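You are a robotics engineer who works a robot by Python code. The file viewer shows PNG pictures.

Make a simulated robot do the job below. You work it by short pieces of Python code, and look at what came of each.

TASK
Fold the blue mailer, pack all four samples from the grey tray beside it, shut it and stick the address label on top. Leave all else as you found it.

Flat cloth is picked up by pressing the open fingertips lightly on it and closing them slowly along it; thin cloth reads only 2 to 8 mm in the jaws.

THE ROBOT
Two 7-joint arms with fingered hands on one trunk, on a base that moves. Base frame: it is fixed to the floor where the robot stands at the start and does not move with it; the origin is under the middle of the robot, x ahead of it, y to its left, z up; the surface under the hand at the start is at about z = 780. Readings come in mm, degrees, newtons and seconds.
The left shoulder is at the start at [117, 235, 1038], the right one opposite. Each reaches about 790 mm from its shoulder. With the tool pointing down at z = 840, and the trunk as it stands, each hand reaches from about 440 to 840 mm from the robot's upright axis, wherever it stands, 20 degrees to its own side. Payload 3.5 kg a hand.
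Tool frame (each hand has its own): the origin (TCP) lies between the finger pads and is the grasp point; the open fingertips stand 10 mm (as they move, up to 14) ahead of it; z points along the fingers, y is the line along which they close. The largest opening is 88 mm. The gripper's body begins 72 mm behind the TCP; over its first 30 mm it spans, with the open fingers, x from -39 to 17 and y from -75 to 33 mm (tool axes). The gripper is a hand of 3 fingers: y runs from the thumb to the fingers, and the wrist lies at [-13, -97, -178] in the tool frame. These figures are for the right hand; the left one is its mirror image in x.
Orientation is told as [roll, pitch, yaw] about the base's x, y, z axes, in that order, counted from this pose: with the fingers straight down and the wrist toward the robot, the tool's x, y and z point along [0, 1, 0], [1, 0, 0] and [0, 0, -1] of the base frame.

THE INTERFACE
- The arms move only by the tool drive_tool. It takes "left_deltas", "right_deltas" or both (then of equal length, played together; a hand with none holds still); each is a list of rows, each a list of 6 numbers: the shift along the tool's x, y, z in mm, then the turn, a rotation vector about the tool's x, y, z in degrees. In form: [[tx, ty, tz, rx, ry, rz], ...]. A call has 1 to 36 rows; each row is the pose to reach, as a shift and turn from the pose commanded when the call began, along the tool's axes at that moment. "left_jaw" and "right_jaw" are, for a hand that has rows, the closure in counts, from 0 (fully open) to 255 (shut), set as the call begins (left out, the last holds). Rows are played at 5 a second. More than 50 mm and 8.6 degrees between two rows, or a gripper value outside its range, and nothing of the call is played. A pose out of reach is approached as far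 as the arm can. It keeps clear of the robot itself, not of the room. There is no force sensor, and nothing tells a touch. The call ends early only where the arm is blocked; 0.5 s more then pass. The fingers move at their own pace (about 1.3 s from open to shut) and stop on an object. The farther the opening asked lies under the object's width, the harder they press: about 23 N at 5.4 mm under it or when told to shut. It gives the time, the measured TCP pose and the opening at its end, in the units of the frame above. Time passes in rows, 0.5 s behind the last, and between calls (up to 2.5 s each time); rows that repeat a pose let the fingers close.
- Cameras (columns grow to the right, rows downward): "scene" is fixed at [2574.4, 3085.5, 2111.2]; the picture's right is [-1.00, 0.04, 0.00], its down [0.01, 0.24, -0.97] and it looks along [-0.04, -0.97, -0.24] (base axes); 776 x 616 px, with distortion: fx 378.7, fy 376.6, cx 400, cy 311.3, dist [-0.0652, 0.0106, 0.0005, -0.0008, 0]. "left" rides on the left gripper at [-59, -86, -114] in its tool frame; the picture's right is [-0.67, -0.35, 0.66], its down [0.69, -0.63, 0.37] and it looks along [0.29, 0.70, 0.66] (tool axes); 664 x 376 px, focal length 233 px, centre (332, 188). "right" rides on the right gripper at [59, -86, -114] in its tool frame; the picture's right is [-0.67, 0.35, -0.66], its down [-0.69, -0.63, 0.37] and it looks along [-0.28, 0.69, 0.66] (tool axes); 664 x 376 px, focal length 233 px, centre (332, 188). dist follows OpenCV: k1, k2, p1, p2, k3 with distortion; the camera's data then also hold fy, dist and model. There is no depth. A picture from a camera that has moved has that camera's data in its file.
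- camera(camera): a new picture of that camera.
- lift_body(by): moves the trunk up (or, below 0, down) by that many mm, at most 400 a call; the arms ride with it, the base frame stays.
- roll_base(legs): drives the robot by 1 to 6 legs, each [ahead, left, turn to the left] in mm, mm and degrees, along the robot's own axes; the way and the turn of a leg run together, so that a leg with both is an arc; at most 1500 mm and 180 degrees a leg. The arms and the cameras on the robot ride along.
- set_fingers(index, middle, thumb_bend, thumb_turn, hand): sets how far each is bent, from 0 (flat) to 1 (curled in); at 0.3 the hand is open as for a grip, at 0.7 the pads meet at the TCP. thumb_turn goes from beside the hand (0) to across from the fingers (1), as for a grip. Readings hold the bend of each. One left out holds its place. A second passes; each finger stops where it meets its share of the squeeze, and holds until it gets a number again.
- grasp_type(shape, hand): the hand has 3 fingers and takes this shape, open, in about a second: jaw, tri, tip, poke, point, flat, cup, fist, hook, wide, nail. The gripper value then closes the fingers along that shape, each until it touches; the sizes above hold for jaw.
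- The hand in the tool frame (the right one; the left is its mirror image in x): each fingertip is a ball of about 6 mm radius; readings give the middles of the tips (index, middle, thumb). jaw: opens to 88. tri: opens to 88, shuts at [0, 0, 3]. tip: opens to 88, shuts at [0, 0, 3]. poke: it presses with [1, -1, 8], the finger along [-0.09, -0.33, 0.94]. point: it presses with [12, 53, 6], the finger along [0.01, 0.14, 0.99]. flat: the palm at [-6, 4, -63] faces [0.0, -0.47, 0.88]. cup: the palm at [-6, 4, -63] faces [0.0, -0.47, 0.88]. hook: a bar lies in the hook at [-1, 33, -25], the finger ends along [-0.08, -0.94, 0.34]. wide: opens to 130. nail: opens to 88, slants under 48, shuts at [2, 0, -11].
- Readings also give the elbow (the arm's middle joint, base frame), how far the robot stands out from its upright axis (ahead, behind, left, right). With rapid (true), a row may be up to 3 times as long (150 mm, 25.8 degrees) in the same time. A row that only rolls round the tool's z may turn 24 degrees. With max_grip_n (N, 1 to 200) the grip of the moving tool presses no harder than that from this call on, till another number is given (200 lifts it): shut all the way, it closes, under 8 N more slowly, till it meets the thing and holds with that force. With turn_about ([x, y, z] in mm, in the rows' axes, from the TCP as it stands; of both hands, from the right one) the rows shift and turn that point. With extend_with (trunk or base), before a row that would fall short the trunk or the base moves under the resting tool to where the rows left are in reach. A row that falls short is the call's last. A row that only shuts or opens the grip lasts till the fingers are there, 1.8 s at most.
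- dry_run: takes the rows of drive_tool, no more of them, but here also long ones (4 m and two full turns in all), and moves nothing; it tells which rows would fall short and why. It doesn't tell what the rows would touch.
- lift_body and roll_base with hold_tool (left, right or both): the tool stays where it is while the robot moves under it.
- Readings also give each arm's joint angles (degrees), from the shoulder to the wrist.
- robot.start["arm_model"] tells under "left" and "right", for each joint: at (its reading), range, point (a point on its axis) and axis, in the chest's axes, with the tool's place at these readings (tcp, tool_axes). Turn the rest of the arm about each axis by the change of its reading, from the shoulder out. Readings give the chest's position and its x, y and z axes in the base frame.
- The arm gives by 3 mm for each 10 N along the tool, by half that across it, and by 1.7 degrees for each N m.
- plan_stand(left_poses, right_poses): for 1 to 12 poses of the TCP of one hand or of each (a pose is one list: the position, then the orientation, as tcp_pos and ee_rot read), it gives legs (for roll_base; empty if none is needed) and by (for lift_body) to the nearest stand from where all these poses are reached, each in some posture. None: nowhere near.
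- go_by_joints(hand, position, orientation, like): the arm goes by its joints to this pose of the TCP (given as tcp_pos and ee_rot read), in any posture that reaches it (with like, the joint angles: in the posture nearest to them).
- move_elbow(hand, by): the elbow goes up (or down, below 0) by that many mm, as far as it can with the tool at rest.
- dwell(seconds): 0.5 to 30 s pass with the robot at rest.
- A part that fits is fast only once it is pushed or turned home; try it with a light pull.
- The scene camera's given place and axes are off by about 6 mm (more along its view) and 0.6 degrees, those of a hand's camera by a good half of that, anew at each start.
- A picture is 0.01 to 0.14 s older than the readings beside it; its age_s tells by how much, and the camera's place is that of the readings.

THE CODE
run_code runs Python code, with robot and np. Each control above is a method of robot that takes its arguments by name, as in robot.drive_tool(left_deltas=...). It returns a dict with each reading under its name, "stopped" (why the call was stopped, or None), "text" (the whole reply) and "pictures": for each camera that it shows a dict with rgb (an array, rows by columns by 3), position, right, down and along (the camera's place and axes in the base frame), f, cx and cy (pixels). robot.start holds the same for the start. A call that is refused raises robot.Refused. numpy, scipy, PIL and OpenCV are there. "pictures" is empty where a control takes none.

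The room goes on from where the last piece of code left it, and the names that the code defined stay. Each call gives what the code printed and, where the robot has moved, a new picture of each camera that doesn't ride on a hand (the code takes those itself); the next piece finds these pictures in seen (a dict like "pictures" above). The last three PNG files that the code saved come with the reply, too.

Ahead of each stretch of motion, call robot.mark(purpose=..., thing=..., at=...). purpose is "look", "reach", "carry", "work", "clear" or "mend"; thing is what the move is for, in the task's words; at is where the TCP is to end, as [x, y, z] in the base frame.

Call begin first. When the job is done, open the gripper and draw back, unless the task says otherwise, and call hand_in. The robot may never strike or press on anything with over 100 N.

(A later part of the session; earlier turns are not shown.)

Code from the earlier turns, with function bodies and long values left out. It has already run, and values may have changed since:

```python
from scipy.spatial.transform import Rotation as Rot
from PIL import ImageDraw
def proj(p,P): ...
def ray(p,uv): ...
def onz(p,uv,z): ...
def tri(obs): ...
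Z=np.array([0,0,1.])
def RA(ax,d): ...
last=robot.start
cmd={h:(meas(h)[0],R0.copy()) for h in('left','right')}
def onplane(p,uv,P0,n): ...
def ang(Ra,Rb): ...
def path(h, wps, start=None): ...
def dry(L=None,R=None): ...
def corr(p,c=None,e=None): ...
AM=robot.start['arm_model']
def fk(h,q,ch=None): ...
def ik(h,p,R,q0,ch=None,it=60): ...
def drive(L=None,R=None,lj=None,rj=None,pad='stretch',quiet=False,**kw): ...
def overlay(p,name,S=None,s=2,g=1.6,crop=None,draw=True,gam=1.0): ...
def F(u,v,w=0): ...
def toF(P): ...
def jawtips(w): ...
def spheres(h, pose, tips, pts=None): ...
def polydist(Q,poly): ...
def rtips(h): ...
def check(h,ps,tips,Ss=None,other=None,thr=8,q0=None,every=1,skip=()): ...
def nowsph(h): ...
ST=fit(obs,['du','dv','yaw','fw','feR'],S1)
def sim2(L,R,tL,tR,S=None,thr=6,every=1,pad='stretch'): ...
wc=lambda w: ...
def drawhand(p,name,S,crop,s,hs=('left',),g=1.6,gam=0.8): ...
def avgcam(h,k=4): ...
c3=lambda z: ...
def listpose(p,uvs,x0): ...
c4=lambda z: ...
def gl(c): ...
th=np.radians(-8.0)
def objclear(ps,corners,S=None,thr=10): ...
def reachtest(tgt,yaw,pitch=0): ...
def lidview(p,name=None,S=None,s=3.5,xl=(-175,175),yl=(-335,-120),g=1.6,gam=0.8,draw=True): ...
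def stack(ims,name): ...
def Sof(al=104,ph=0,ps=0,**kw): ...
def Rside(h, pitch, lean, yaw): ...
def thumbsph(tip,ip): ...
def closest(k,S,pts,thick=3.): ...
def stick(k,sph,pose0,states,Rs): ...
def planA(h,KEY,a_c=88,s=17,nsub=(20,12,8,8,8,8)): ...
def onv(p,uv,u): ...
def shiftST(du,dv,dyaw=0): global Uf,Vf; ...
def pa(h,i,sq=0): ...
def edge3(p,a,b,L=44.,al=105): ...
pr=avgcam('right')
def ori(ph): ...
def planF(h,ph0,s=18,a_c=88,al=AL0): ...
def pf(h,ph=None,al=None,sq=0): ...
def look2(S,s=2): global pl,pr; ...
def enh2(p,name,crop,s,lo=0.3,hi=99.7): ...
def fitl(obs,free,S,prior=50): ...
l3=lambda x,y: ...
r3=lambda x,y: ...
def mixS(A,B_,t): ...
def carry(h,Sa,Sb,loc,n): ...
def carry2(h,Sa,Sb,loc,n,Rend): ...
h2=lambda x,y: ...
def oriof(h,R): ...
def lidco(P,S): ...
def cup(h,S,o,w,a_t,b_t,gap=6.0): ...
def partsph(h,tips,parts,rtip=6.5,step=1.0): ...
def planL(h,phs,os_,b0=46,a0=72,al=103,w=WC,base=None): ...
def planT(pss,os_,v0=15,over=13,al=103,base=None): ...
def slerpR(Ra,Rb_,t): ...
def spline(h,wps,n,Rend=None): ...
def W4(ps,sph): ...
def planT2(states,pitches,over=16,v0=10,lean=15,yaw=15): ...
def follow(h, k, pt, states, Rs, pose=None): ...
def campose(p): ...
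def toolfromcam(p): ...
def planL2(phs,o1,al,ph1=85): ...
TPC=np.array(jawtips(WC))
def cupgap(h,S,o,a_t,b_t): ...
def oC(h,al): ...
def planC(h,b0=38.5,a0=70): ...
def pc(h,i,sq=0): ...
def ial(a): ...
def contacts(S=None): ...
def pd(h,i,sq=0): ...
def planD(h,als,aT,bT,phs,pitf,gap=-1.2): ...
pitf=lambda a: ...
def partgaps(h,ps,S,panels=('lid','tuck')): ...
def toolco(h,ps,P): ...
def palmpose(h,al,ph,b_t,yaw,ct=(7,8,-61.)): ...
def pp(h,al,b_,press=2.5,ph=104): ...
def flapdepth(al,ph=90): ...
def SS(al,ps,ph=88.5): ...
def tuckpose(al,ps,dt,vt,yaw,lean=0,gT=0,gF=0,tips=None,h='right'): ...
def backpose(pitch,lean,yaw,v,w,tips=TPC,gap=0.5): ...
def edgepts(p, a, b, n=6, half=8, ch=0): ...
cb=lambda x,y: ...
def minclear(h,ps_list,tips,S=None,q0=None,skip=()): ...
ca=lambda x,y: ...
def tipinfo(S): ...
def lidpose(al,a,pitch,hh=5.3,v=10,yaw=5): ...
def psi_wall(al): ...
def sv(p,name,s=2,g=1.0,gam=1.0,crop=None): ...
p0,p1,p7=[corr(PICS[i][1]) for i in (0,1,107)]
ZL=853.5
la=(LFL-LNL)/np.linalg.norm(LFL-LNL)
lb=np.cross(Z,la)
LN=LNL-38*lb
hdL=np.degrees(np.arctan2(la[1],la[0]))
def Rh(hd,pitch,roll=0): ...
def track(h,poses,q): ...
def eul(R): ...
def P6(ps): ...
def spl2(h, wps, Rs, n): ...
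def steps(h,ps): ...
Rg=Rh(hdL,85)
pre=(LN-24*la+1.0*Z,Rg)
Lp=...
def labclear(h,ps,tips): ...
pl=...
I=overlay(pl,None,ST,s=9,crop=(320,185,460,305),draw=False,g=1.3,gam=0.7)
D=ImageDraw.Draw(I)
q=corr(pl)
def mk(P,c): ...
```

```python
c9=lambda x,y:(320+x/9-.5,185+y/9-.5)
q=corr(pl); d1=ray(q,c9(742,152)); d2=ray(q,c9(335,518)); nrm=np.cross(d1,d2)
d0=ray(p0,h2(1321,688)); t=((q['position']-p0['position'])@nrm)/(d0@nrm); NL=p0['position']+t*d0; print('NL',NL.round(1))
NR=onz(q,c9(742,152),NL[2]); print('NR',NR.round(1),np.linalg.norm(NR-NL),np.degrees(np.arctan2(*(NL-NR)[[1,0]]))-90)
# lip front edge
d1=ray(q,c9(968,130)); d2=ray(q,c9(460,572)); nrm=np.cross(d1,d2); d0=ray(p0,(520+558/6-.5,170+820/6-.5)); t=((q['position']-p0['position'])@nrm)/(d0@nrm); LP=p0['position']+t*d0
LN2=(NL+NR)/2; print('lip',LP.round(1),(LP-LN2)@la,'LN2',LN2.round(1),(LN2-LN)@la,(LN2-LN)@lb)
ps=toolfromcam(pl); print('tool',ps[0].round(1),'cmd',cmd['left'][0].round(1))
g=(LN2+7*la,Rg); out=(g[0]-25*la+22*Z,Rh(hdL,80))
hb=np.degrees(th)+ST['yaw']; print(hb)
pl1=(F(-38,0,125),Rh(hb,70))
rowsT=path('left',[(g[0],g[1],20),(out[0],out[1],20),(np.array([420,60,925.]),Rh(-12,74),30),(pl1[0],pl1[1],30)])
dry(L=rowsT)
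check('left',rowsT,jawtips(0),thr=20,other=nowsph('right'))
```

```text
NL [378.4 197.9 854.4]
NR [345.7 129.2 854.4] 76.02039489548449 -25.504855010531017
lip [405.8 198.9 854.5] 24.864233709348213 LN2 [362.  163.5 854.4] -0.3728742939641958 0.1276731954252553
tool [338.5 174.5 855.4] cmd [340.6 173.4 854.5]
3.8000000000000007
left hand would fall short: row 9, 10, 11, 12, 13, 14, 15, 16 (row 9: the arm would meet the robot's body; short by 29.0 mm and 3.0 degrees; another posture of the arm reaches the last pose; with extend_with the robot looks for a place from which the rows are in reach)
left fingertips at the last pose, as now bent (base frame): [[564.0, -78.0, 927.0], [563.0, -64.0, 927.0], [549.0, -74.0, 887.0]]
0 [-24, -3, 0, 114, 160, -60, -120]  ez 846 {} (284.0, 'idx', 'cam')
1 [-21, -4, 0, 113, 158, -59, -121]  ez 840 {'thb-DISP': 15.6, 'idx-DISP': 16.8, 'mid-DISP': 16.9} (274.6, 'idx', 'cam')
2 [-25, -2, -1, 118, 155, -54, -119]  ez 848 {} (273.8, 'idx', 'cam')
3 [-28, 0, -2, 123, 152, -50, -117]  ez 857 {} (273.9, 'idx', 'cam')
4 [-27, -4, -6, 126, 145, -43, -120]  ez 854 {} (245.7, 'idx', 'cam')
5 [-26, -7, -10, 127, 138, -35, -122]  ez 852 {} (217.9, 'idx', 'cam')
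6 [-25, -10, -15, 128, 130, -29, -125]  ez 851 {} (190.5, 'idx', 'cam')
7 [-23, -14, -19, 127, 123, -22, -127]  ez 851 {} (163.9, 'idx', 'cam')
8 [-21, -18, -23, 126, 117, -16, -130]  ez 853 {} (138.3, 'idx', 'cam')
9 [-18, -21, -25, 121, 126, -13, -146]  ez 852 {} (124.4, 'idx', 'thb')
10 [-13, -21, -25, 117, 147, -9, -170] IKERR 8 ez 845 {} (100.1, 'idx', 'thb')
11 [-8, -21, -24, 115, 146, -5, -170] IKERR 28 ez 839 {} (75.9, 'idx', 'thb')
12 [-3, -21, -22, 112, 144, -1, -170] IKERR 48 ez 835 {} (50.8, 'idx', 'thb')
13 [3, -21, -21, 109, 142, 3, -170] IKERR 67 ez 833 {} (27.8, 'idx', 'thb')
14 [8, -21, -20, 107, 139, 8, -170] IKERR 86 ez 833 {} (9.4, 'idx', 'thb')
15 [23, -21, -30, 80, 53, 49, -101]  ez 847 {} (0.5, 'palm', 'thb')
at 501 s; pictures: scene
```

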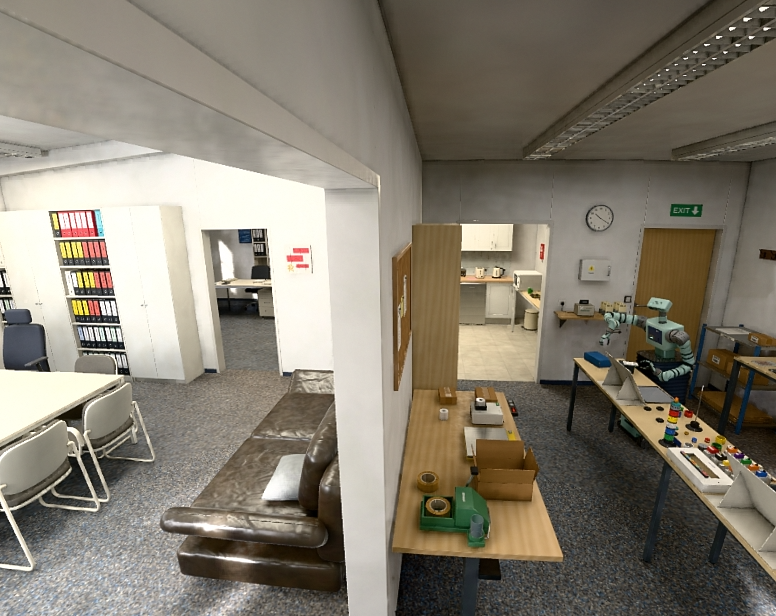

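```python
LN=LN2.copy(); ZL=LN[2]; hdL=-25.2; la=RA(Z,hdL)@np.array([1.,0,0]); lb=np.cross(Z,la)
def selfmotion(h,ps,q,n=14,step=8,sgn=1):
    out=[]; prev=None; lim=np.array(AM[h]['range'])
    for i in range(n):
        P,Rc,pts,axs=fk(h,q); J=np.r_[np.cross(axs,P-pts).T,axs.T*300]; nv=np.linalg.svd(J)[2][-1]
        if prev is None:
            dz=fk(h,q+nv)[2][3]-pts[3]; nv=nv*np.sign(dz[1])*sgn
        elif nv@prev<0: nv=-nv
        prev=nv; q,e,pts=ik(h,*ps,q+nv*step); out.append((q.round().astype(int).tolist(),pts[3].round().astype(int).tolist(),round(e)))
        if e>1 or (q<=lim[:,0]+2.1).any() or (q>=lim[:,1]-2.1).any(): break
    return out
qP=ik('left',*pl1,np.array([23,-21,-30,80,53,49,-101.]))[0]
print('place, q6>0'); [print('  ',o) for o in selfmotion('left',pl1,qP,12,14)]
qP2=ik('left',*pl1,np.array([23,-15,-30,80,-127,-49,79.]))[0]
print('place, q6<0',qP2.round()); [print('  ',o) for o in selfmotion('left',pl1,qP2,12,14)]
for nm,ps,q in (('out',out,[-28,0,-2,123,152,-50,-117]),('mid',(np.array([420,60,925.]),Rh(-12,74)),[-21,-18,-23,126,117,-16,-130]),('lift',(np.array([400,150,930.]),Rh(-15,70)),[-25,0,-5,126,140,-30,-120])):
    q=ik('left',*ps,np.array(q,float))[0]; print(nm,q.round()); [print('  ',o) for o in selfmotion('left',ps,q,10,14)]
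```

```text
place, q6>0
   ([27, -16, -35, 81, 60, 56, -106], [155, 129, 844], 0)
   ([31, -11, -41, 81, 66, 64, -110], [178, 149, 845], 0)
   ([36, -6, -47, 81, 71, 72, -113], [202, 167, 850], 0)
   ([41, -2, -54, 81, 76, 81, -116], [229, 183, 861], 0)
   ([47, 2, -60, 82, 80, 90, -118], [255, 194, 876], 0)
   ([53, 5, -67, 82, 83, 100, -119], [280, 202, 895], 0)
   ([60, 8, -75, 82, 87, 109, -120], [304, 205, 919], 0)
   ([66, 9, -82, 82, 90, 117, -120], [325, 202, 945], 0)
   ([73, 10, -90, 82, 94, 126, -120], [342, 195, 973], 0)
   ([80, 9, -98, 82, 98, 134, -119], [355, 183, 1003], 0)
   ([87, 8, -106, 82, 104, 140, -116], [363, 167, 1032], 0)
   ([93, 5, -113, 82, 111, 145, -112], [365, 147, 1059], 0)
place, q6<0 [  24.  -21.  -31.   80. -101.  -49.  104.]
   ([27, -16, -35, 81, -91, -55, 103], [155, 129, 844], 0)
   ([30, -12, -40, 81, -81, -62, 104], [174, 146, 844], 0)
   ([34, -8, -45, 81, -72, -69, 106], [194, 162, 848], 0)
   ([39, -4, -50, 81, -63, -77, 108], [215, 175, 855], 0)
   ([43, 0, -56, 81, -55, -84, 112], [236, 187, 865], 0)
   ([48, 2, -61, 82, -46, -91, 116], [257, 195, 877], 0)
   ([52, 5, -66, 82, -38, -98, 121], [276, 201, 892], 0)
   ([57, 7, -71, 82, -29, -104, 126], [293, 204, 908], 0)
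   ([61, 8, -77, 82, -21, -111, 132], [309, 205, 925], 0)
   ([66, 9, -82, 82, -12, -117, 138], [323, 203, 943], 0)
   ([70, 10, -87, 82, -3, -122, 145], [335, 199, 961], 0)
   ([75, 10, -92, 82, 6, -128, 151], [345, 193, 979], 0)
out [ -28.   -0.   -2.  123.  152.  -50. -117.]
   ([-28, 5, -5, 123, 160, -46, -126], [-107, 259, 859], 0)
   ([-27, 7, -6, 123, 162, -45, -129], [-106, 267, 860], 0)
mid [ -21.  -18.  -23.  126.  117.  -16. -130.]
   ([-20, -15, -24, 126, 125, -12, -139], [-53, 151, 846], 0)
   ([-18, -12, -25, 126, 135, -10, -149], [-51, 162, 842], 0)
   ([-18, -11, -26, 126, 145, -9, -159], [-49, 170, 839], 0)
   ([-17, -10, -26, 126, 155, -8, -169], [-48, 176, 837], 0)
   ([-17, -9, -26, 126, 156, -8, -170], [-47, 177, 836], 0)
lift [ -18.   12.  -17.  138.  121.    2. -118.]
   ([-17, 13, -17, 138, 111, 3, -109], [-59, 297, 840], 0)
   ([-17, 15, -18, 138, 102, 5, -99], [-56, 305, 841], 0)
   ([-16, 19, -20, 138, 95, 10, -94], [-49, 326, 843], 0)
   ([-13, 26, -23, 138, 91, 19, -92], [-34, 359, 851], 0)
   ([-10, 33, -28, 138, 89, 29, -92], [-12, 392, 862], 0)
   ([-6, 40, -33, 138, 87, 39, -93], [13, 422, 876], 0)
   ([-1, 47, -39, 139, 85, 49, -93], [40, 446, 892], 0)
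   ([5, 52, -45, 139, 84, 58, -95], [69, 464, 910], 0)
   ([11, 57, -52, 139, 82, 67, -96], [97, 477, 928], 0)
   ([18, 61, -60, 140, 80, 75, -97], [125, 485, 945], 0)
at 501 s; pictures: none, as the robot has not moved
```

```python
g=(LN+8*la,Rh(hdL,85)); out=(g[0]-22*la+16*Z,Rh(hdL,83))
pl1=(F(-40,0,125),Rh(hb,70)); print(pl1[0])
A=lambda *a:np.array(a,float)
cands={
'a':[(A(350,170,905),Rh(-20,74)),(A(400,150,940),Rh(-10,67)),(A(480,60,945),Rh(2,67)),pl1],
'b':[(A(352,178,905),Rh(-18,72)),(A(410,170,945),Rh(-3,64)),(A(490,70,945),Rh(6,66)),pl1],
'c':[(A(352,170,905),Rh(-22,76)),(A(430,140,940),Rh(-15,70)),(A(500,50,940),Rh(-5,70)),pl1]}
for k,w in cands.items():
    rowsT=path('left',[(g[0],g[1],40),(out[0],out[1],30)]+[(p,R_,26) for p,R_ in w]); print(k,len(rowsT)); dry(L=rowsT)
    q=np.array(last['left_joint angles'],float); qs=[]
    for ps in rowsT: q,e,pts=ik('left',*ps,q); qs.append(q.round().astype(int).tolist()+[round(e)])
    print(qs[1::2])
```

```text
[553.07316224 -74.53576439 907.        ]
a 19
every row is in reach
left fingertips at the last pose, as now bent (base frame): [[562.0, -78.0, 927.0], [561.0, -64.0, 927.0], [547.0, -74.0, 887.0]]
[[-26, -2, -1, 119, 156, -55, -119, 0], [-31, 2, -6, 134, 138, -32, -116, 0], [-23, 9, -16, 140, 117, 0, -115, 0], [-10, 15, -27, 139, 111, 27, -128, 0], [-4, 4, -31, 132, 104, 32, -134, 0], [1, -8, -31, 122, 93, 33, -132, 0], [6, -13, -32, 112, 79, 34, -121, 0], [12, -15, -33, 101, 68, 41, -113, 0], [20, -17, -33, 88, 60, 48, -107, 0]]
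b 19
left hand would fall short: row 7 (row 7: joint 4 at its end (1 is at the shoulder); short by 6.0 mm and 1.0 degrees; another posture of the arm reaches the last pose; with extend_with the robot looks for a place from which the rows are in reach)
left fingertips at the last pose, as now bent (base frame): [[562.0, -78.0, 927.0], [561.0, -64.0, 927.0], [547.0, -74.0, 887.0]]
[[-26, -2, -1, 119, 156, -55, -119, 0], [-31, 3, -6, 136, 135, -27, -115, 0], [-20, 15, -19, 142, 114, 15, -119, 0], [-15, -5, -20, 140, 146, 19, -170, 0], [-12, -19, -22, 131, 135, 14, -170, 0], [-4, -21, -26, 120, 91, 21, -133, 0], [2, -21, -28, 110, 73, 27, -118, 0], [10, -20, -29, 100, 63, 36, -110, 0], [18, -21, -30, 87, 56, 44, -104, 0]]
c 19
every row is in reach
left fingertips at the last pose, as now bent (base frame): [[562.0, -78.0, 927.0], [561.0, -64.0, 927.0], [547.0, -74.0, 887.0]]
[[-26, -2, -1, 119, 156, -55, -119, 0], [-29, 2, -5, 132, 141, -35, -115, 0], [-21, 6, -11, 135, 127, -15, -114, 0], [-8, 19, -21, 136, 116, 15, -116, 0], [-1, 11, -26, 130, 111, 22, -123, 0], [3, 0, -27, 123, 103, 23, -126, 0], [5, -11, -27, 113, 86, 23, -117, 0], [11, -15, -30, 102, 68, 32, -107, 0], [19, -19, -31, 88, 58, 43, -103, 0]]
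at 501 s; pictures: scene
```

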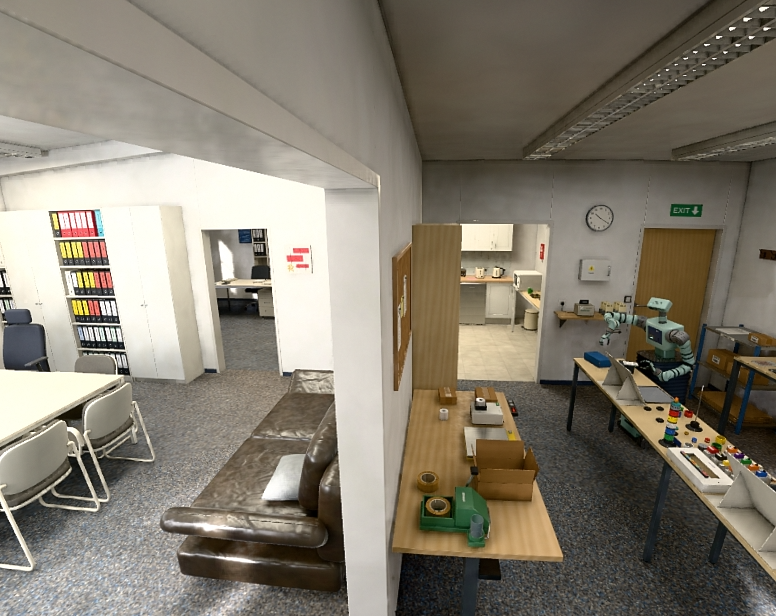

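```python
g=(LN+10*la+0.1*Z,Rh(hdL,85))
robot.mark(purpose='reach',thing='address label',at=g[0].round().tolist())
drive(L=[(cmd['left'][0]*0.35+g[0]*0.65,g[1]),g])
pl=avgcam('left'); ps=toolfromcam(pl); e=ps[0]-LN; print('tcp rel label',round(e@la,1),round(e@lb,1),round(e[2],1))
if 6<e@la<13.5 and abs(e[2]-0.8)<3:
    drive(L=[g],lj=255,max_grip_n=12); print(rtips('left').round(1))
    pl=avgcam('left')
overlay(pl,'a.png',ST,s=4,crop=(240,130,500,340),draw=False,g=1.3,gam=0.7)
```

```text
{"left joints allow a turn about the tool's z of": [140.0, -20.0]}
t 501.7
left B [-324.9   47.6   74.3] err(B) [-2.2 -0.2  1.8] aerr [ 0.  -0.1  0.3] w 27.9 tips [[-321.4, 41.7, 94.7], [-316.8, 54.4, 95.0], [-323.9, 47.5, 53.1]] q [-22.0, -2.0, -3.0, 113.0, 161.0, -57.0, -124.0] elb [-73.0, 227.0, 845.0]
tcp rel label 9.6 -1.0 0.2
{"left joints allow a turn about the tool's z of": [140.0, -20.0]}
t 503.2
left B [-323.2   48.2   74.8] err(B) [-0.4  0.4  2.3] aerr [ 0.  -0.1  0.4] w 0.0 tips [[-321.3, 43.0, 78.7], [-317.5, 57.0, 78.0], [-321.5, 47.8, 68.2]] q [-22.0, -2.0, -3.0, 113.0, 161.0, -57.0, -124.0] elb [-73.0, 227.0, 845.0]
[[  4.4   4.2   2.9]
 [-10.1   3.4   2.6]
 [ -0.1  -6.4   2.3]]
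at 503 s; pictures: scene, a.png
```

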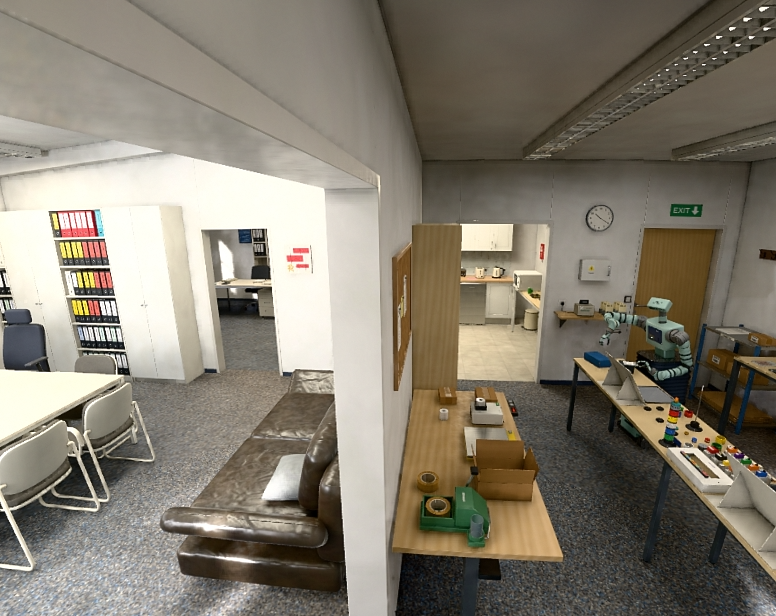

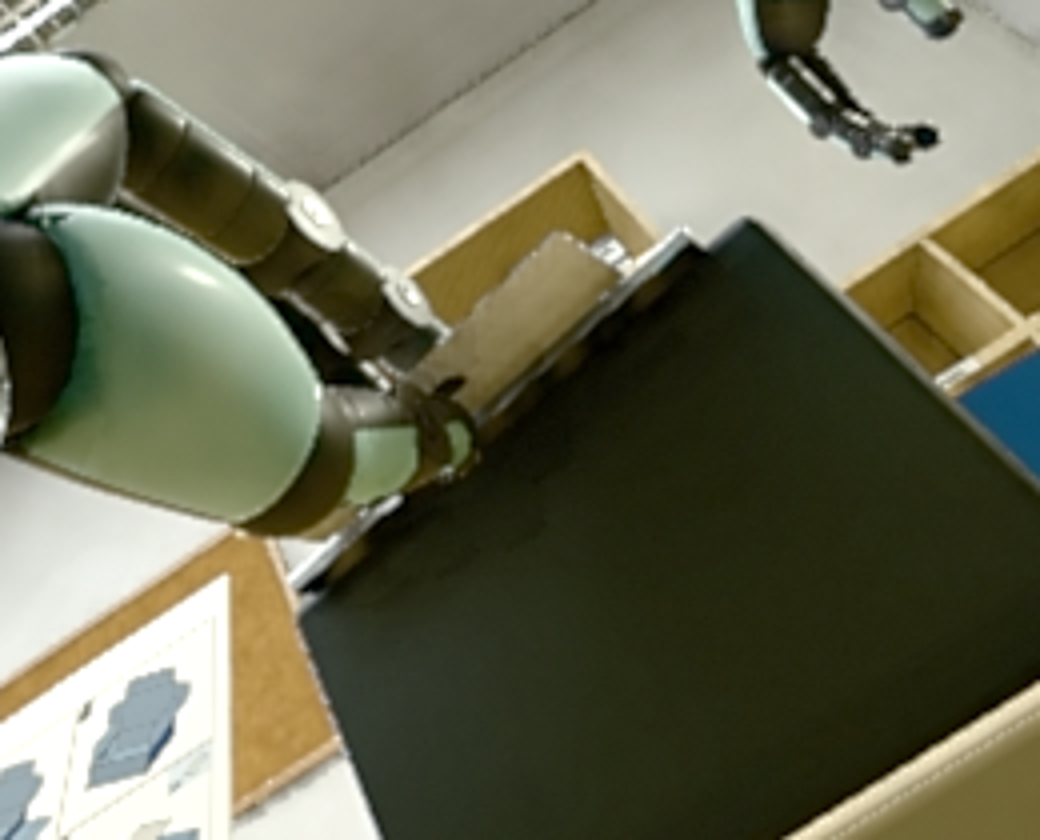

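```python
Lp=[(g[0]+a*la+z*Z,Rh(hd,p)) for a,z,hd,p in ((-5,2,hdL,85),(-11,6,hdL,84.5),(-17,13,hdL,83),(-21,23,hdL+.5,81),(-21,36,hdL+1.5,78.5),(-18,51,hdL+3,76))]
robot.mark(purpose='carry',thing='address label',at=Lp[-1][0].round().tolist())
drive(L=Lp); print(rtips('left').round(1))
pl=avgcam('left'); overlay(pl,'a.png',ST,s=2,draw=False,g=1.3,gam=0.7)
```

```text
{"left joints allow a turn about the tool's z of": [90.0, -20.0]}
t 504.9
left B [-344.4   54.6  126.7] err(B) [-4.5  1.4  3.2] aerr [-0.1 -0.4  0.2] w 0.0 tips [[-342.8, 47.8, 128.9], [-339.4, 63.1, 129.1], [-343.2, 54.5, 121.5]] q [-30.0, 5.0, -6.0, 133.0, 146.0, -32.0, -121.0] elb [-114.0, 257.0, 865.0]
[[ 6.2  2.9  2.5]
 [-9.4  3.   2.1]
 [-0.2 -4.8  2.3]]
at 505 s; pictures: scene, a.png
```

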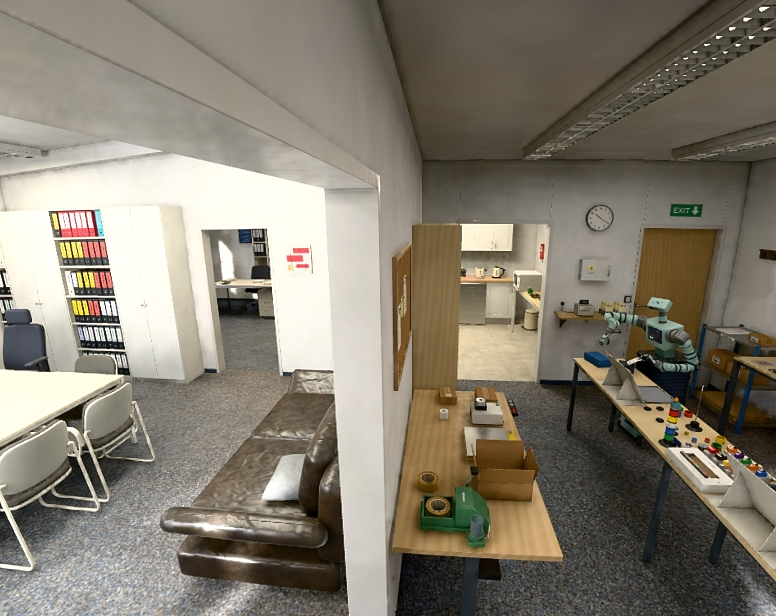

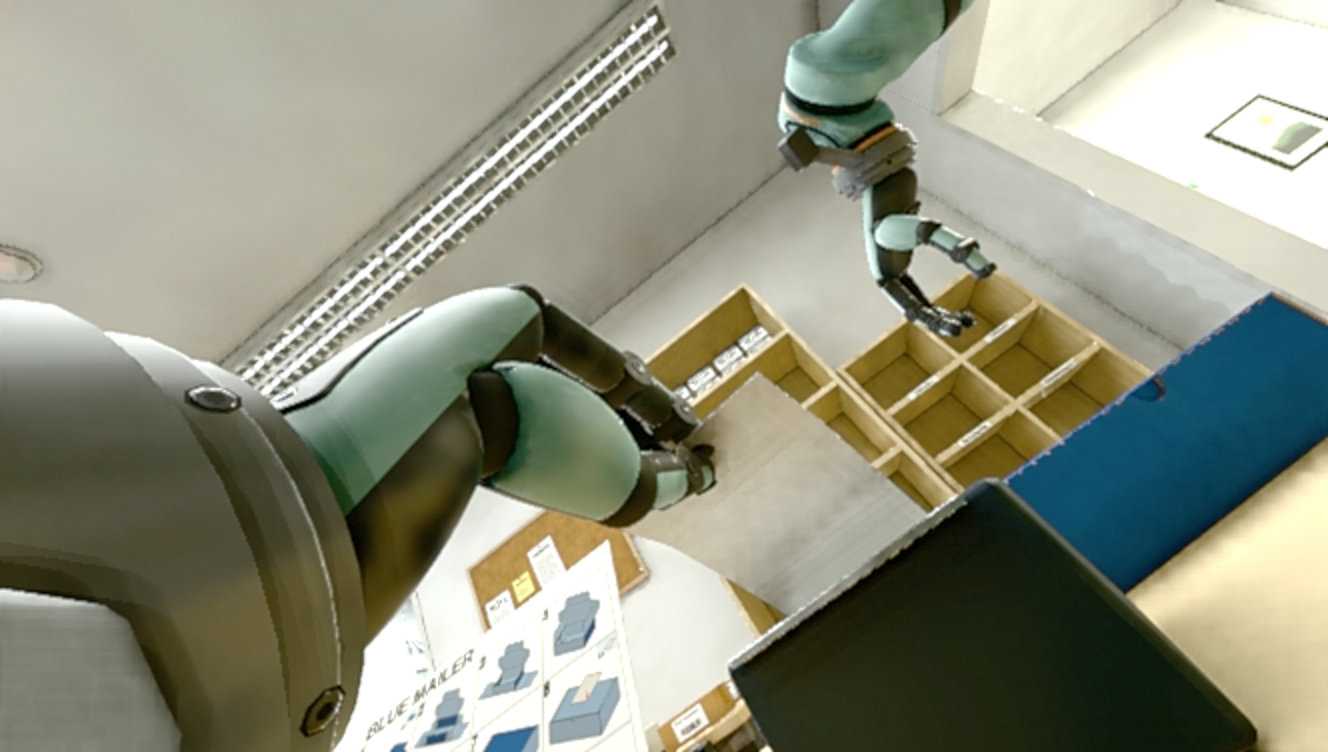

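```python
overlay(pl,'a.png',ST,s=7,crop=(300,170,480,325),draw=False,g=1.2,gam=0.9)
```

```text
at 505 s; pictures: a.png
```

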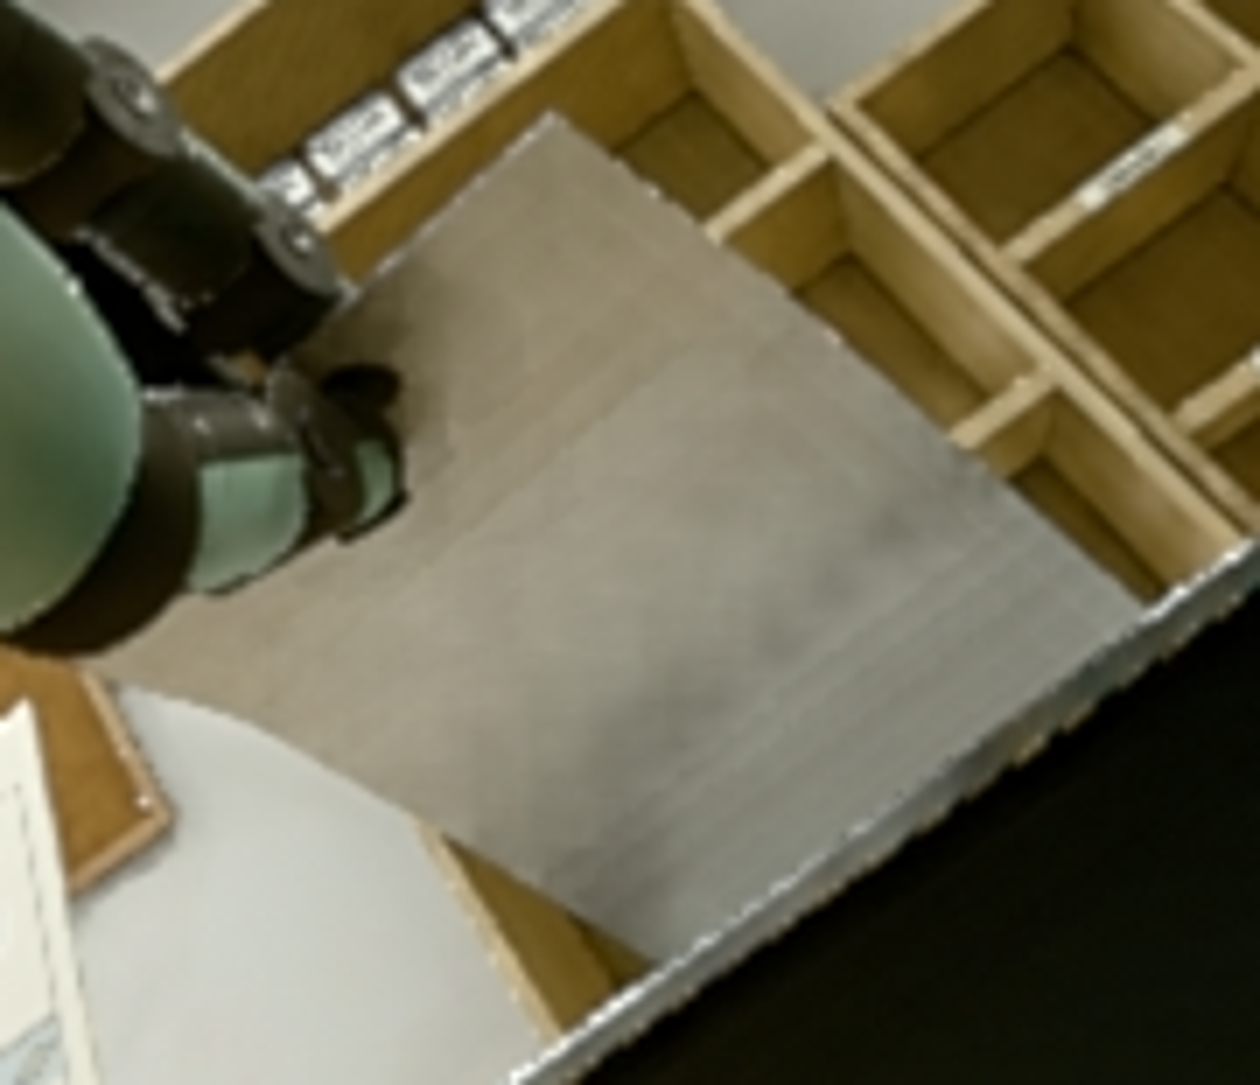

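```python
c7=lambda x,y:(300+x/7-.5,170+y/7-.5)
q=corr(pl); ps=toolfromcam(pl); print('tcp',(ps[0]-LN)@la,(ps[0]-LN)@lb,ps[0][2]-ZL)
def prof(q,pts,P0,nn,ea):
    out=[]
    for uv in pts:
        P=onplane(q,uv,P0,nn); out.append([round(float((P-LN)@ea),1),round(float(P[2]-ZL),1)])
    return out
xx=ps[1][:,0]
print('L',prof(q,[c7(*u) for u in ((85,662),(150,692),(250,725),(340,772),(430,822),(540,888),(655,962))],ps[0]+39*xx,xx,la))
print('R',prof(q,[c7(*u) for u in ((552,112),(650,187),(750,267),(840,340),(950,435),(1050,523),(1143,605))],ps[0]-37*xx,xx,la))
for P in ([467.8,51.9,850],[515,157.7,852.5],[417.8,206.8,850]): print(proj(q,np.array(P))[0]*2)
print('disp near right top', proj(q,np.array([467.8,51.9,850])-la*111)[0]*2)
```

```text
tcp -11.443639915675282 0.09859095660146987 54.417464302406074
L [[-6.3, 53.5], [1.8, 49.2], [16.5, 43.8], [28.9, 36.3], [41.8, 28.1], [58.0, 16.7], [75.3, 3.4]]
R [[-10.5, 58.2], [4.5, 52.6], [20.1, 45.3], [35.2, 37.8], [51.8, 26.4], [66.9, 14.9], [81.9, 3.4]]
[998.00575605 487.32629055]
[816.50773267 610.12351596]
[720.32223287 685.82188366]
disp near right top [988.38699637 495.40415121]
at 505 s; pictures: none, as the robot has not moved
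```

```python
pl2=(F(-30,0,160),Rh(hb,73))
Lp=spl2('left',[A(385,158,937),A(445,122,953),A(507,38,952),pl2[0]],[Rh(-20,75),Rh(-13,72),Rh(-4,72),pl2[1]],18)
print(steps('left',Lp))
rh=(F(42,0,205),Rside('right',-3,0,5))
Rp=path('right',[(rh[0],rh[1],12)]); print(len(Rp))
dry(L=Lp); dry(R=Rp)
sim2(Lp,Rp,jawtips(0),TPC,thr=22,every=2,pad='hold')
def fakecam(h,ps):
    p=dict(pl if h=='left' else pr); t0=toolfromcam(p); M=ps[1]@t0[1].T; q=corr(p); q=dict(q); q['position']=ps[0]+M@(q['position']-t0[0])
    for k in ('right','down','along'): q[k]=M@q[k]
    return q
qq=fakecam('right',rh); print([proj(qq,F(*p))[0].round().tolist() for p in ((60,38,90),(60,-38,90),(-40,38,160),(-40,-38,160),(-63,101,70),(66,101,70),(66,-101,70),(-55,38,70),(-55,-38,70))])
qq=fakecam('left',pl2); print([proj(qq,F(*p))[0].round().tolist() for p in ((60,38,90),(60,-38,90),(-63,101,70),(66,101,70),(66,-101,70),(-63,-101,70))])
```

```text
(25.2, 2.6)
8
every row is in reach
left fingertips at the last pose, as now bent (base frame): [[565.0, -79.0, 945.0], [564.0, -64.0, 945.0], [561.0, -73.0, 938.0]]
every row is in reach
right fingertips at the last pose, as now bent (base frame): [[660.0, -60.0, 984.0], [663.0, -73.0, 985.0], [605.0, -73.0, 988.0]]
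0 L {}  R {}  (233.0, 'idx', 'cam')
2 L {}  R {}  (203.8, 'idx', 'cam')
4 L {}  R {}  (175.4, 'idx', 'cam')
6 L {}  R {}  (152.8, 'idx', 'cam')
8 L {}  R {}  (132.1, 'idx', 'cam')
10 L {}  R {}  (114.1, 'idx', 'cam')
12 L {}  R {}  (86.4, 'idx', 'thb')
14 L {}  R {}  (61.8, 'idx', 'thb')
16 L {}  R {}  (45.6, 'idx', 'thb')
17 L {}  R {}  (41.7, 'idx', 'thb')
[[240.0, 218.0], [291.0, 267.0], [153.0, 316.0], [257.0, 395.0], [27.0, 283.0], [193.0, 175.0], [319.0, 298.0], [121.0, 329.0], [199.0, 384.0]]
[[405.0, 320.0], [478.0, 270.0], [268.0, 506.0], [371.0, 374.0], [578.0, 241.0], [770.0, 254.0]]
at 505 s; pictures: scene
```

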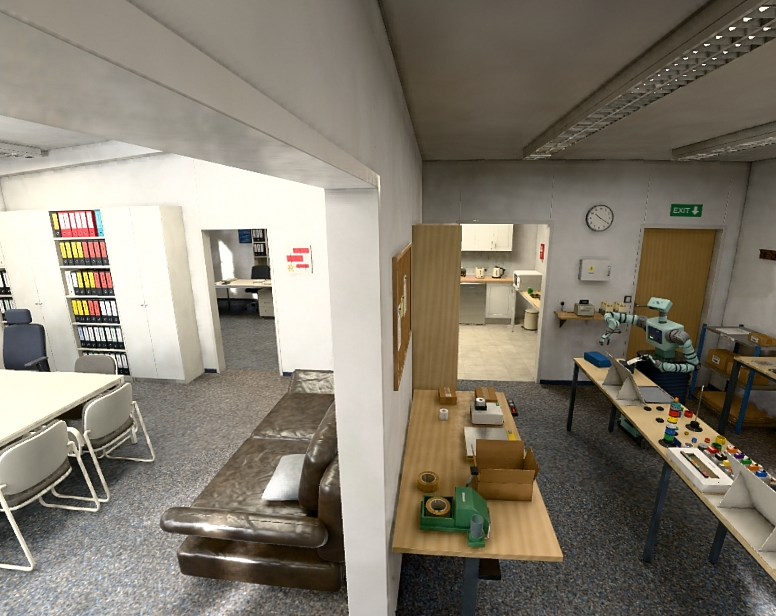

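```python
Lp=spl2('left',[A(361,165,929),A(396,152,948),A(450,116,955),A(509,36,952),pl2[0]],[Rh(-21.5,76),Rh(-19,75),Rh(-13,73),Rh(-4,73),pl2[1]],19)
print(steps('left',Lp)); r=dry(L=Lp)
if 'every row is in reach' in r['text']:
    robot.mark(purpose='carry',thing='address label',at=pl2[0].round().tolist())
    drive(L=Lp,R=Rp,pad='hold'); print(rtips('left').round(1),last['chest position'])
    pl=avgcam('left'); pr=avgcam('right'); overlay(pl,'l.png',ST,s=2,draw=False,g=1.2,gam=0.9); overlay(pr,'r.png',ST,s=2,draw=True,g=1.1,gam=0.9)
```

```text
(24.5, 2.2)
every row is in reach
left fingertips at the last pose, as now bent (base frame): [[565.0, -79.0, 945.0], [564.0, -64.0, 945.0], [561.0, -73.0, 938.0]]
{"left joints allow a turn about the tool's z of": [90.0, -20.0], "right joints allow a turn about the tool's z of": [90.0, -90.0]}
t 510.0
left B [ -99.9 -156.2  160.9] err(B) [0.2 0.1 0.9] aerr [ 0.3 -0.2 -0. ] w 0.0 tips [[-96.1, -159.0, 163.1], [-98.7, -146.0, 163.3], [-99.7, -155.5, 156.3]] q [41.0, -3.0, -50.0, 85.0, 74.0, 77.0, -118.0] elb [226.0, 178.0, 860.0]
right B [ -31.6 -142.4  207.5] err(B) [-1.9 -0.8  2.5] aerr [-0.1 -0.3  0. ] w 45.1 tips [[-6.4, -130.2, 202.7], [-1.2, -143.0, 203.5], [-59.9, -150.8, 207.1]] q [98.0, 44.0, -71.0, 82.0, 92.0, -85.0, 79.0] elb [373.0, -327.0, 1158.0]
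[[ 3.5  3.   2.4]
 [-9.8  3.2  2.5]
 [-0.6 -4.3  1.7]] [26.5, -1.4, 1118.6]
at 510 s; pictures: scene, l.png, r.png
```

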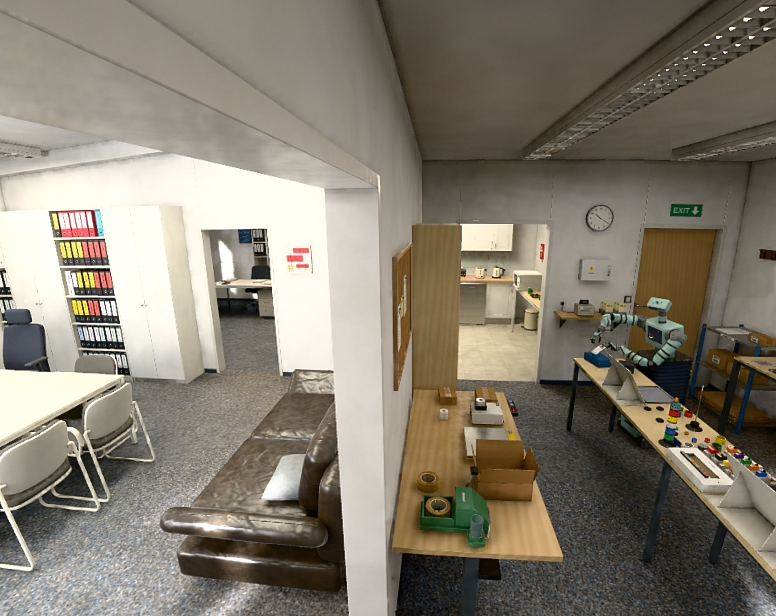

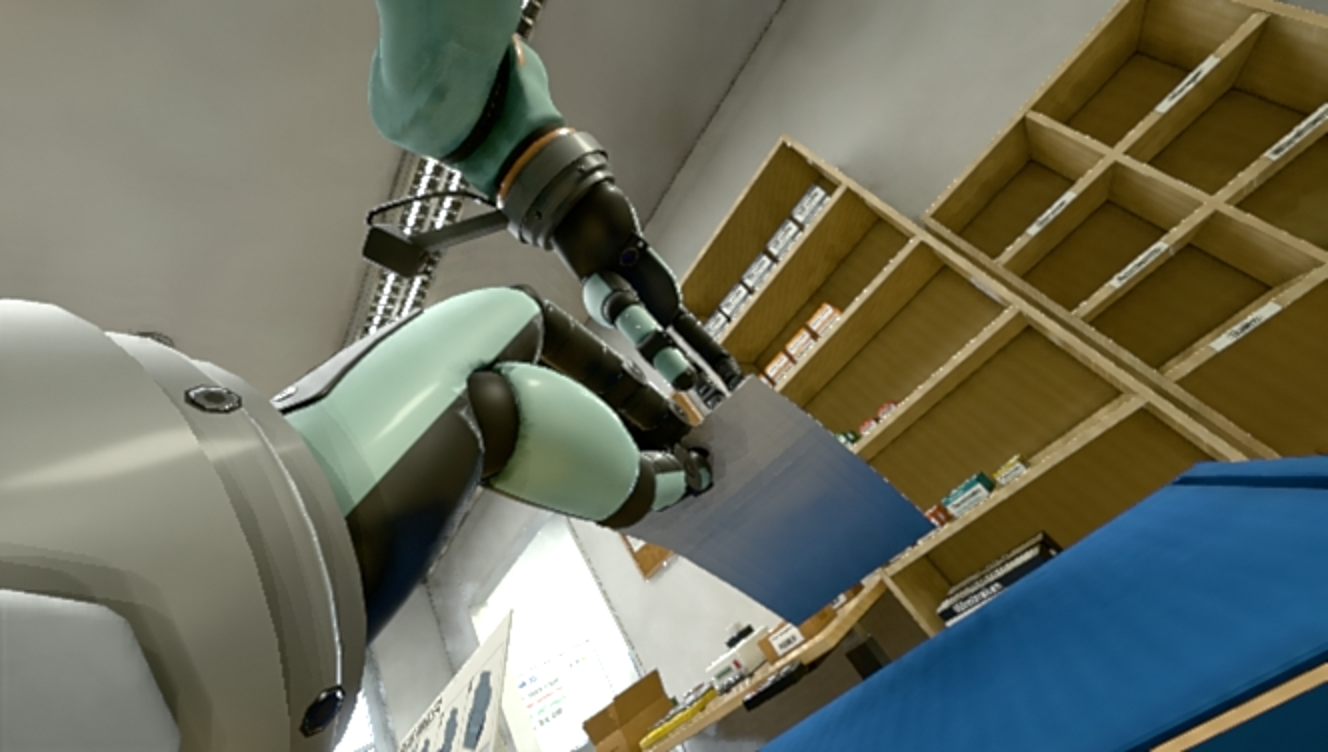

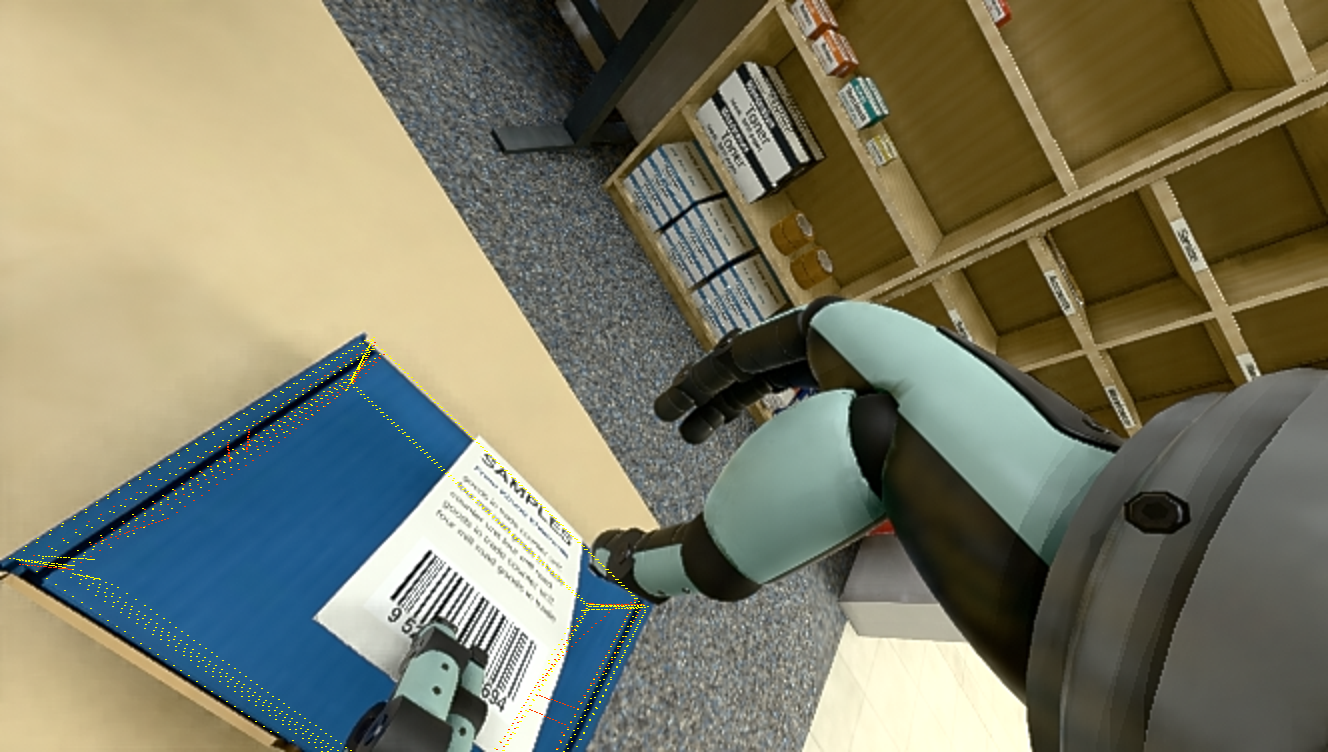

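```python
overlay(pr,'a.png',ST,s=4,crop=(0,155,340,376),draw=False,g=1.2,gam=0.8); overlay(pl,'b.png',ST,s=3.6,crop=(290,170,664,376),draw=False,g=1.5,gam=0.7)
```

```text
at 510 s; pictures: a.png, b.png
```

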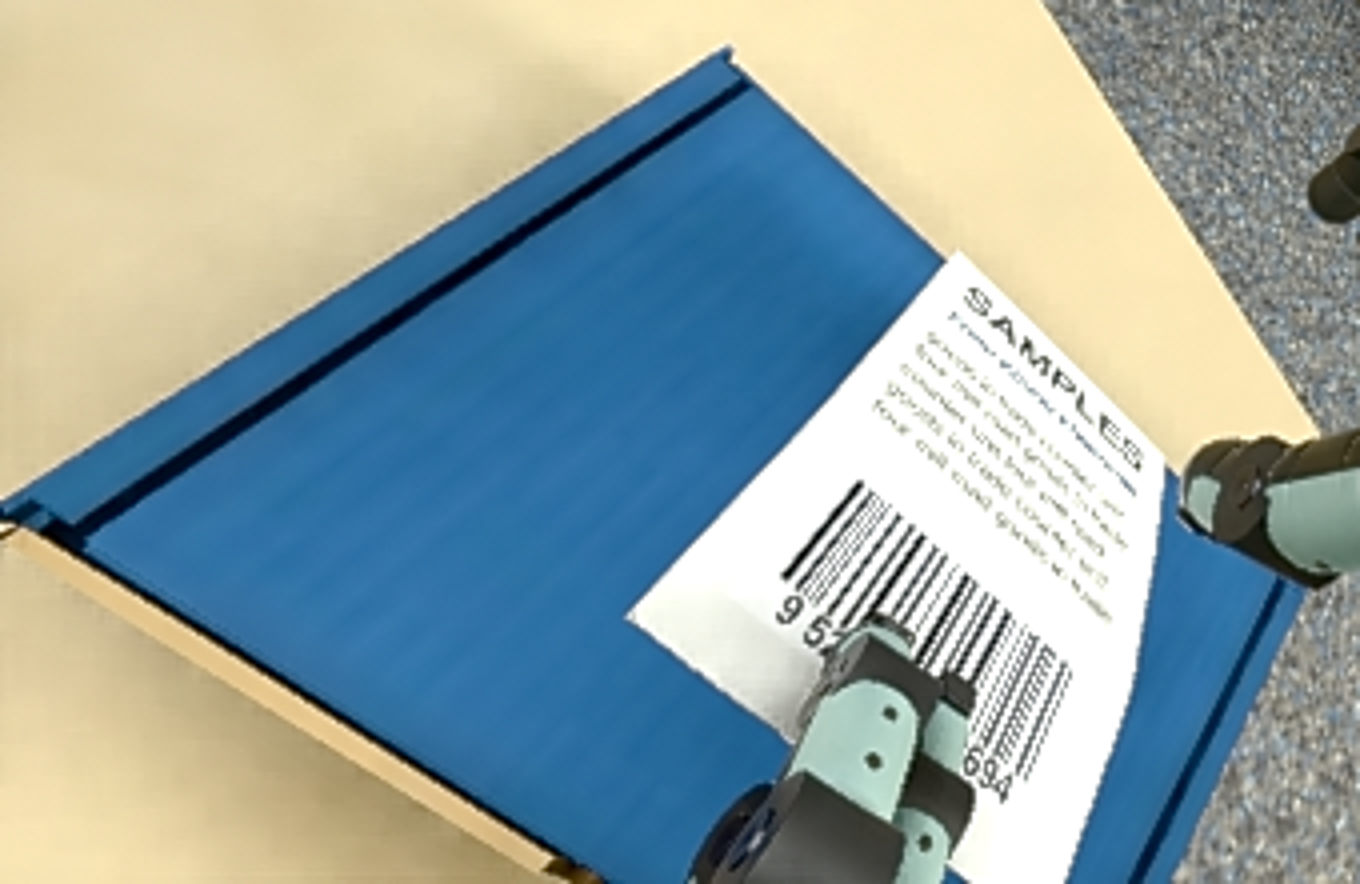

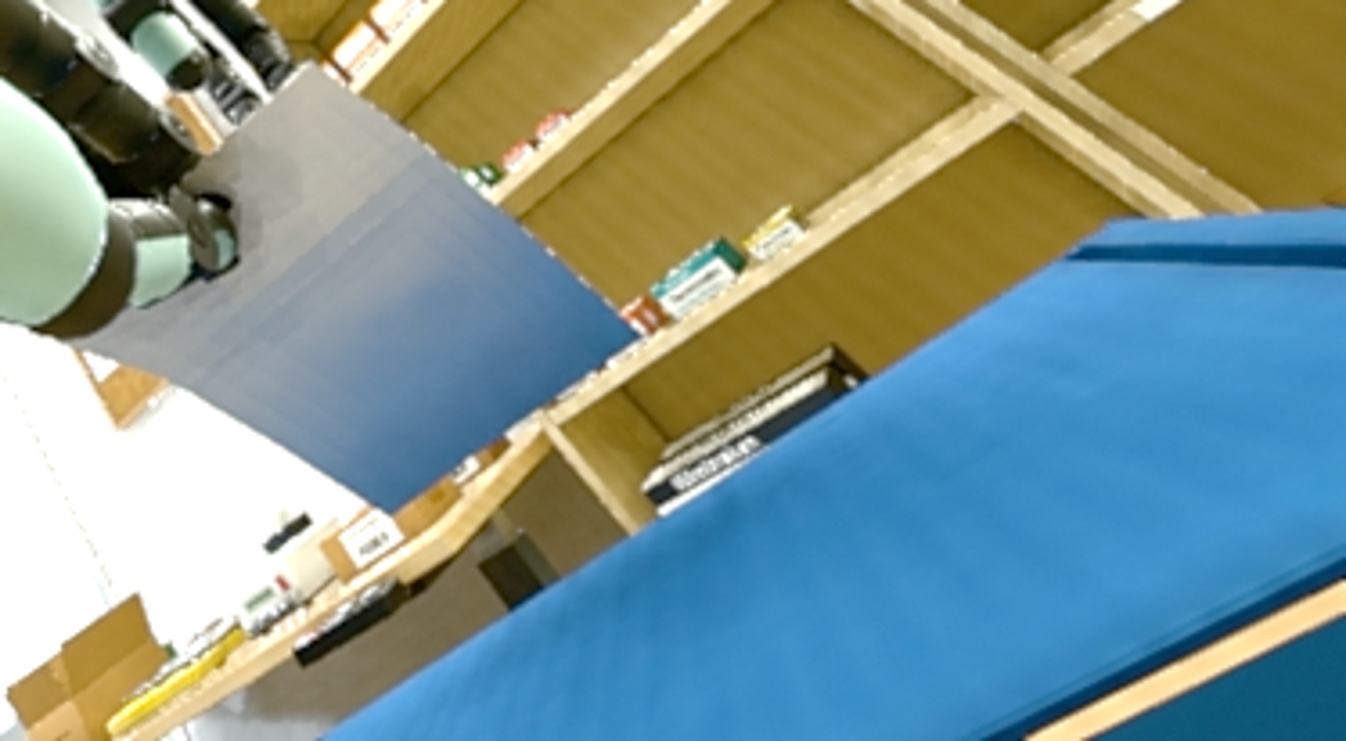

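```python
ca=lambda x,y:(x/4-.5,155+y/4-.5); cb=lambda x,y:(290+x/3.6-.5,170+y/3.6-.5)
qL,qR=corr(pl),corr(pr)
obs=[(pr,ca(752,82),'lid',(135,101.5,-2.5)),(pr,ca(84,543),'lid',(264,101.5,-2.5))]
obs+=[(pr,ca(*e),'lid',(134,101.5,-2.5),(134,-101.5,-2.5)) for e in ((942,260),(1178,478))]
obs+=[(pr,ca(*e),'lid',(135,-101.5,-2.5),(264,-101.5,-2.5)) for e in ((1278,585),(1130,880))]
obs+=[(pr,ca(*e),'lid',(265,101.5,-2.5),(265,-101.5,-2.5)) for e in ((350,712),(550,848))]
obs+=[(pl,cb(*e),'lid',(134.5,101.5,-2.5),(134.5,-101.5,-2.5)) for e in ((325,738),(1065,260))]
obs+=[(pl,cb(*e),'lid',(264,101.5,-2.5),(264,-101.5,-2.5)) for e in ((965,738),(1340,542))]
obs+=[(pl,cb(*e),'lid',(135,-101.5,-2.5),(264,-101.5,-2.5)) for e in ((1070,260),(1340,268))]
S1=fitl(obs,['lid','du','dv','yaw','dw'],ST)
S2=fitl(obs[:8],['du','dv','yaw'],ST)
for nm,a,b in (('farL',(958,250),(391,514)),('farR',(1166,463),(641,336)),('nearL',(626,616),None)):
    if b: 
        P,e=tri([(qR,ca(*a)),(qL,cb(*b))]); print(nm,toF(P),e)
ps=toolfromcam(pl); print('tcp',toF(ps[0])); xx=ps[1][:,0]
print('R edge',[toF(onplane(qL,cb(*u),ps[0]-38*xx,xx)).tolist() for u in ((310,62),(400,125),(490,200),(570,270),(641,336))])
print('L edge',[toF(onplane(qL,cb(*u),ps[0]+38*xx,xx)).tolist() for u in ((75,345),(175,383),(280,440),(391,514))])
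print('nearL',toF(onplane(qR,ca(626,616),ps[0],ps[1][:,1])))
print('lid outline (right cam, w=70.5)',[toF(onz(qR,ca(*e),782+70.5)).tolist() for e in ((752,82),(84,543),(942,260),(1178,478),(350,712),(550,848),(1278,585),(1130,880))])
```

```text
{'lid': 90.0, 'du': -72.2, 'dv': -152.1, 'yaw': 13.0, 'dw': -0.8} res [ 1.7  2.   1.3  0.3  0.6 -0.  -1.1 -1.2 -2.  -0.2  0.4  1.2  0.8 -0.3
 -0.9 -1.4]
{'du': -71.9, 'dv': -151.4, 'yaw': 13.2} res [ 1.2  1.   0.3 -0.2  1.1  0.7 -1.4 -1.2 -1.7  0.3]
farL [55.6 39.2 99.8] [0.7, 0.7]
farR [ 53.6 -36.3  99.8] [0.4, 0.4]
tcp [-30.7   0.2 161.4]
R edge [[-48.4, -37.8, 158.9], [-20.5, -37.7, 150.1], [3.1, -37.7, 134.4], [23.2, -37.6, 117.5], [37.4, -37.5, 100.5]]
L edge [[-27.1, 38.2, 158.9], [-1.3, 38.3, 146.1], [26.5, 38.3, 126.5], [55.8, 38.5, 100.0]]
nearL [-37.2  39.7 163.6]
lid outline (right cam, w=70.5) [[61.6, 103.4, 70.5], [-66.9, 98.8, 70.5], [63.0, 38.6, 70.5], [65.7, -54.8, 70.5], [-65.8, 51.5, 70.5], [-65.7, 9.6, 70.5], [63.8, -102.3, 70.5], [-15.3, -103.6, 70.5]]
at 510 s; pictures: none, as the robot has not moved
```

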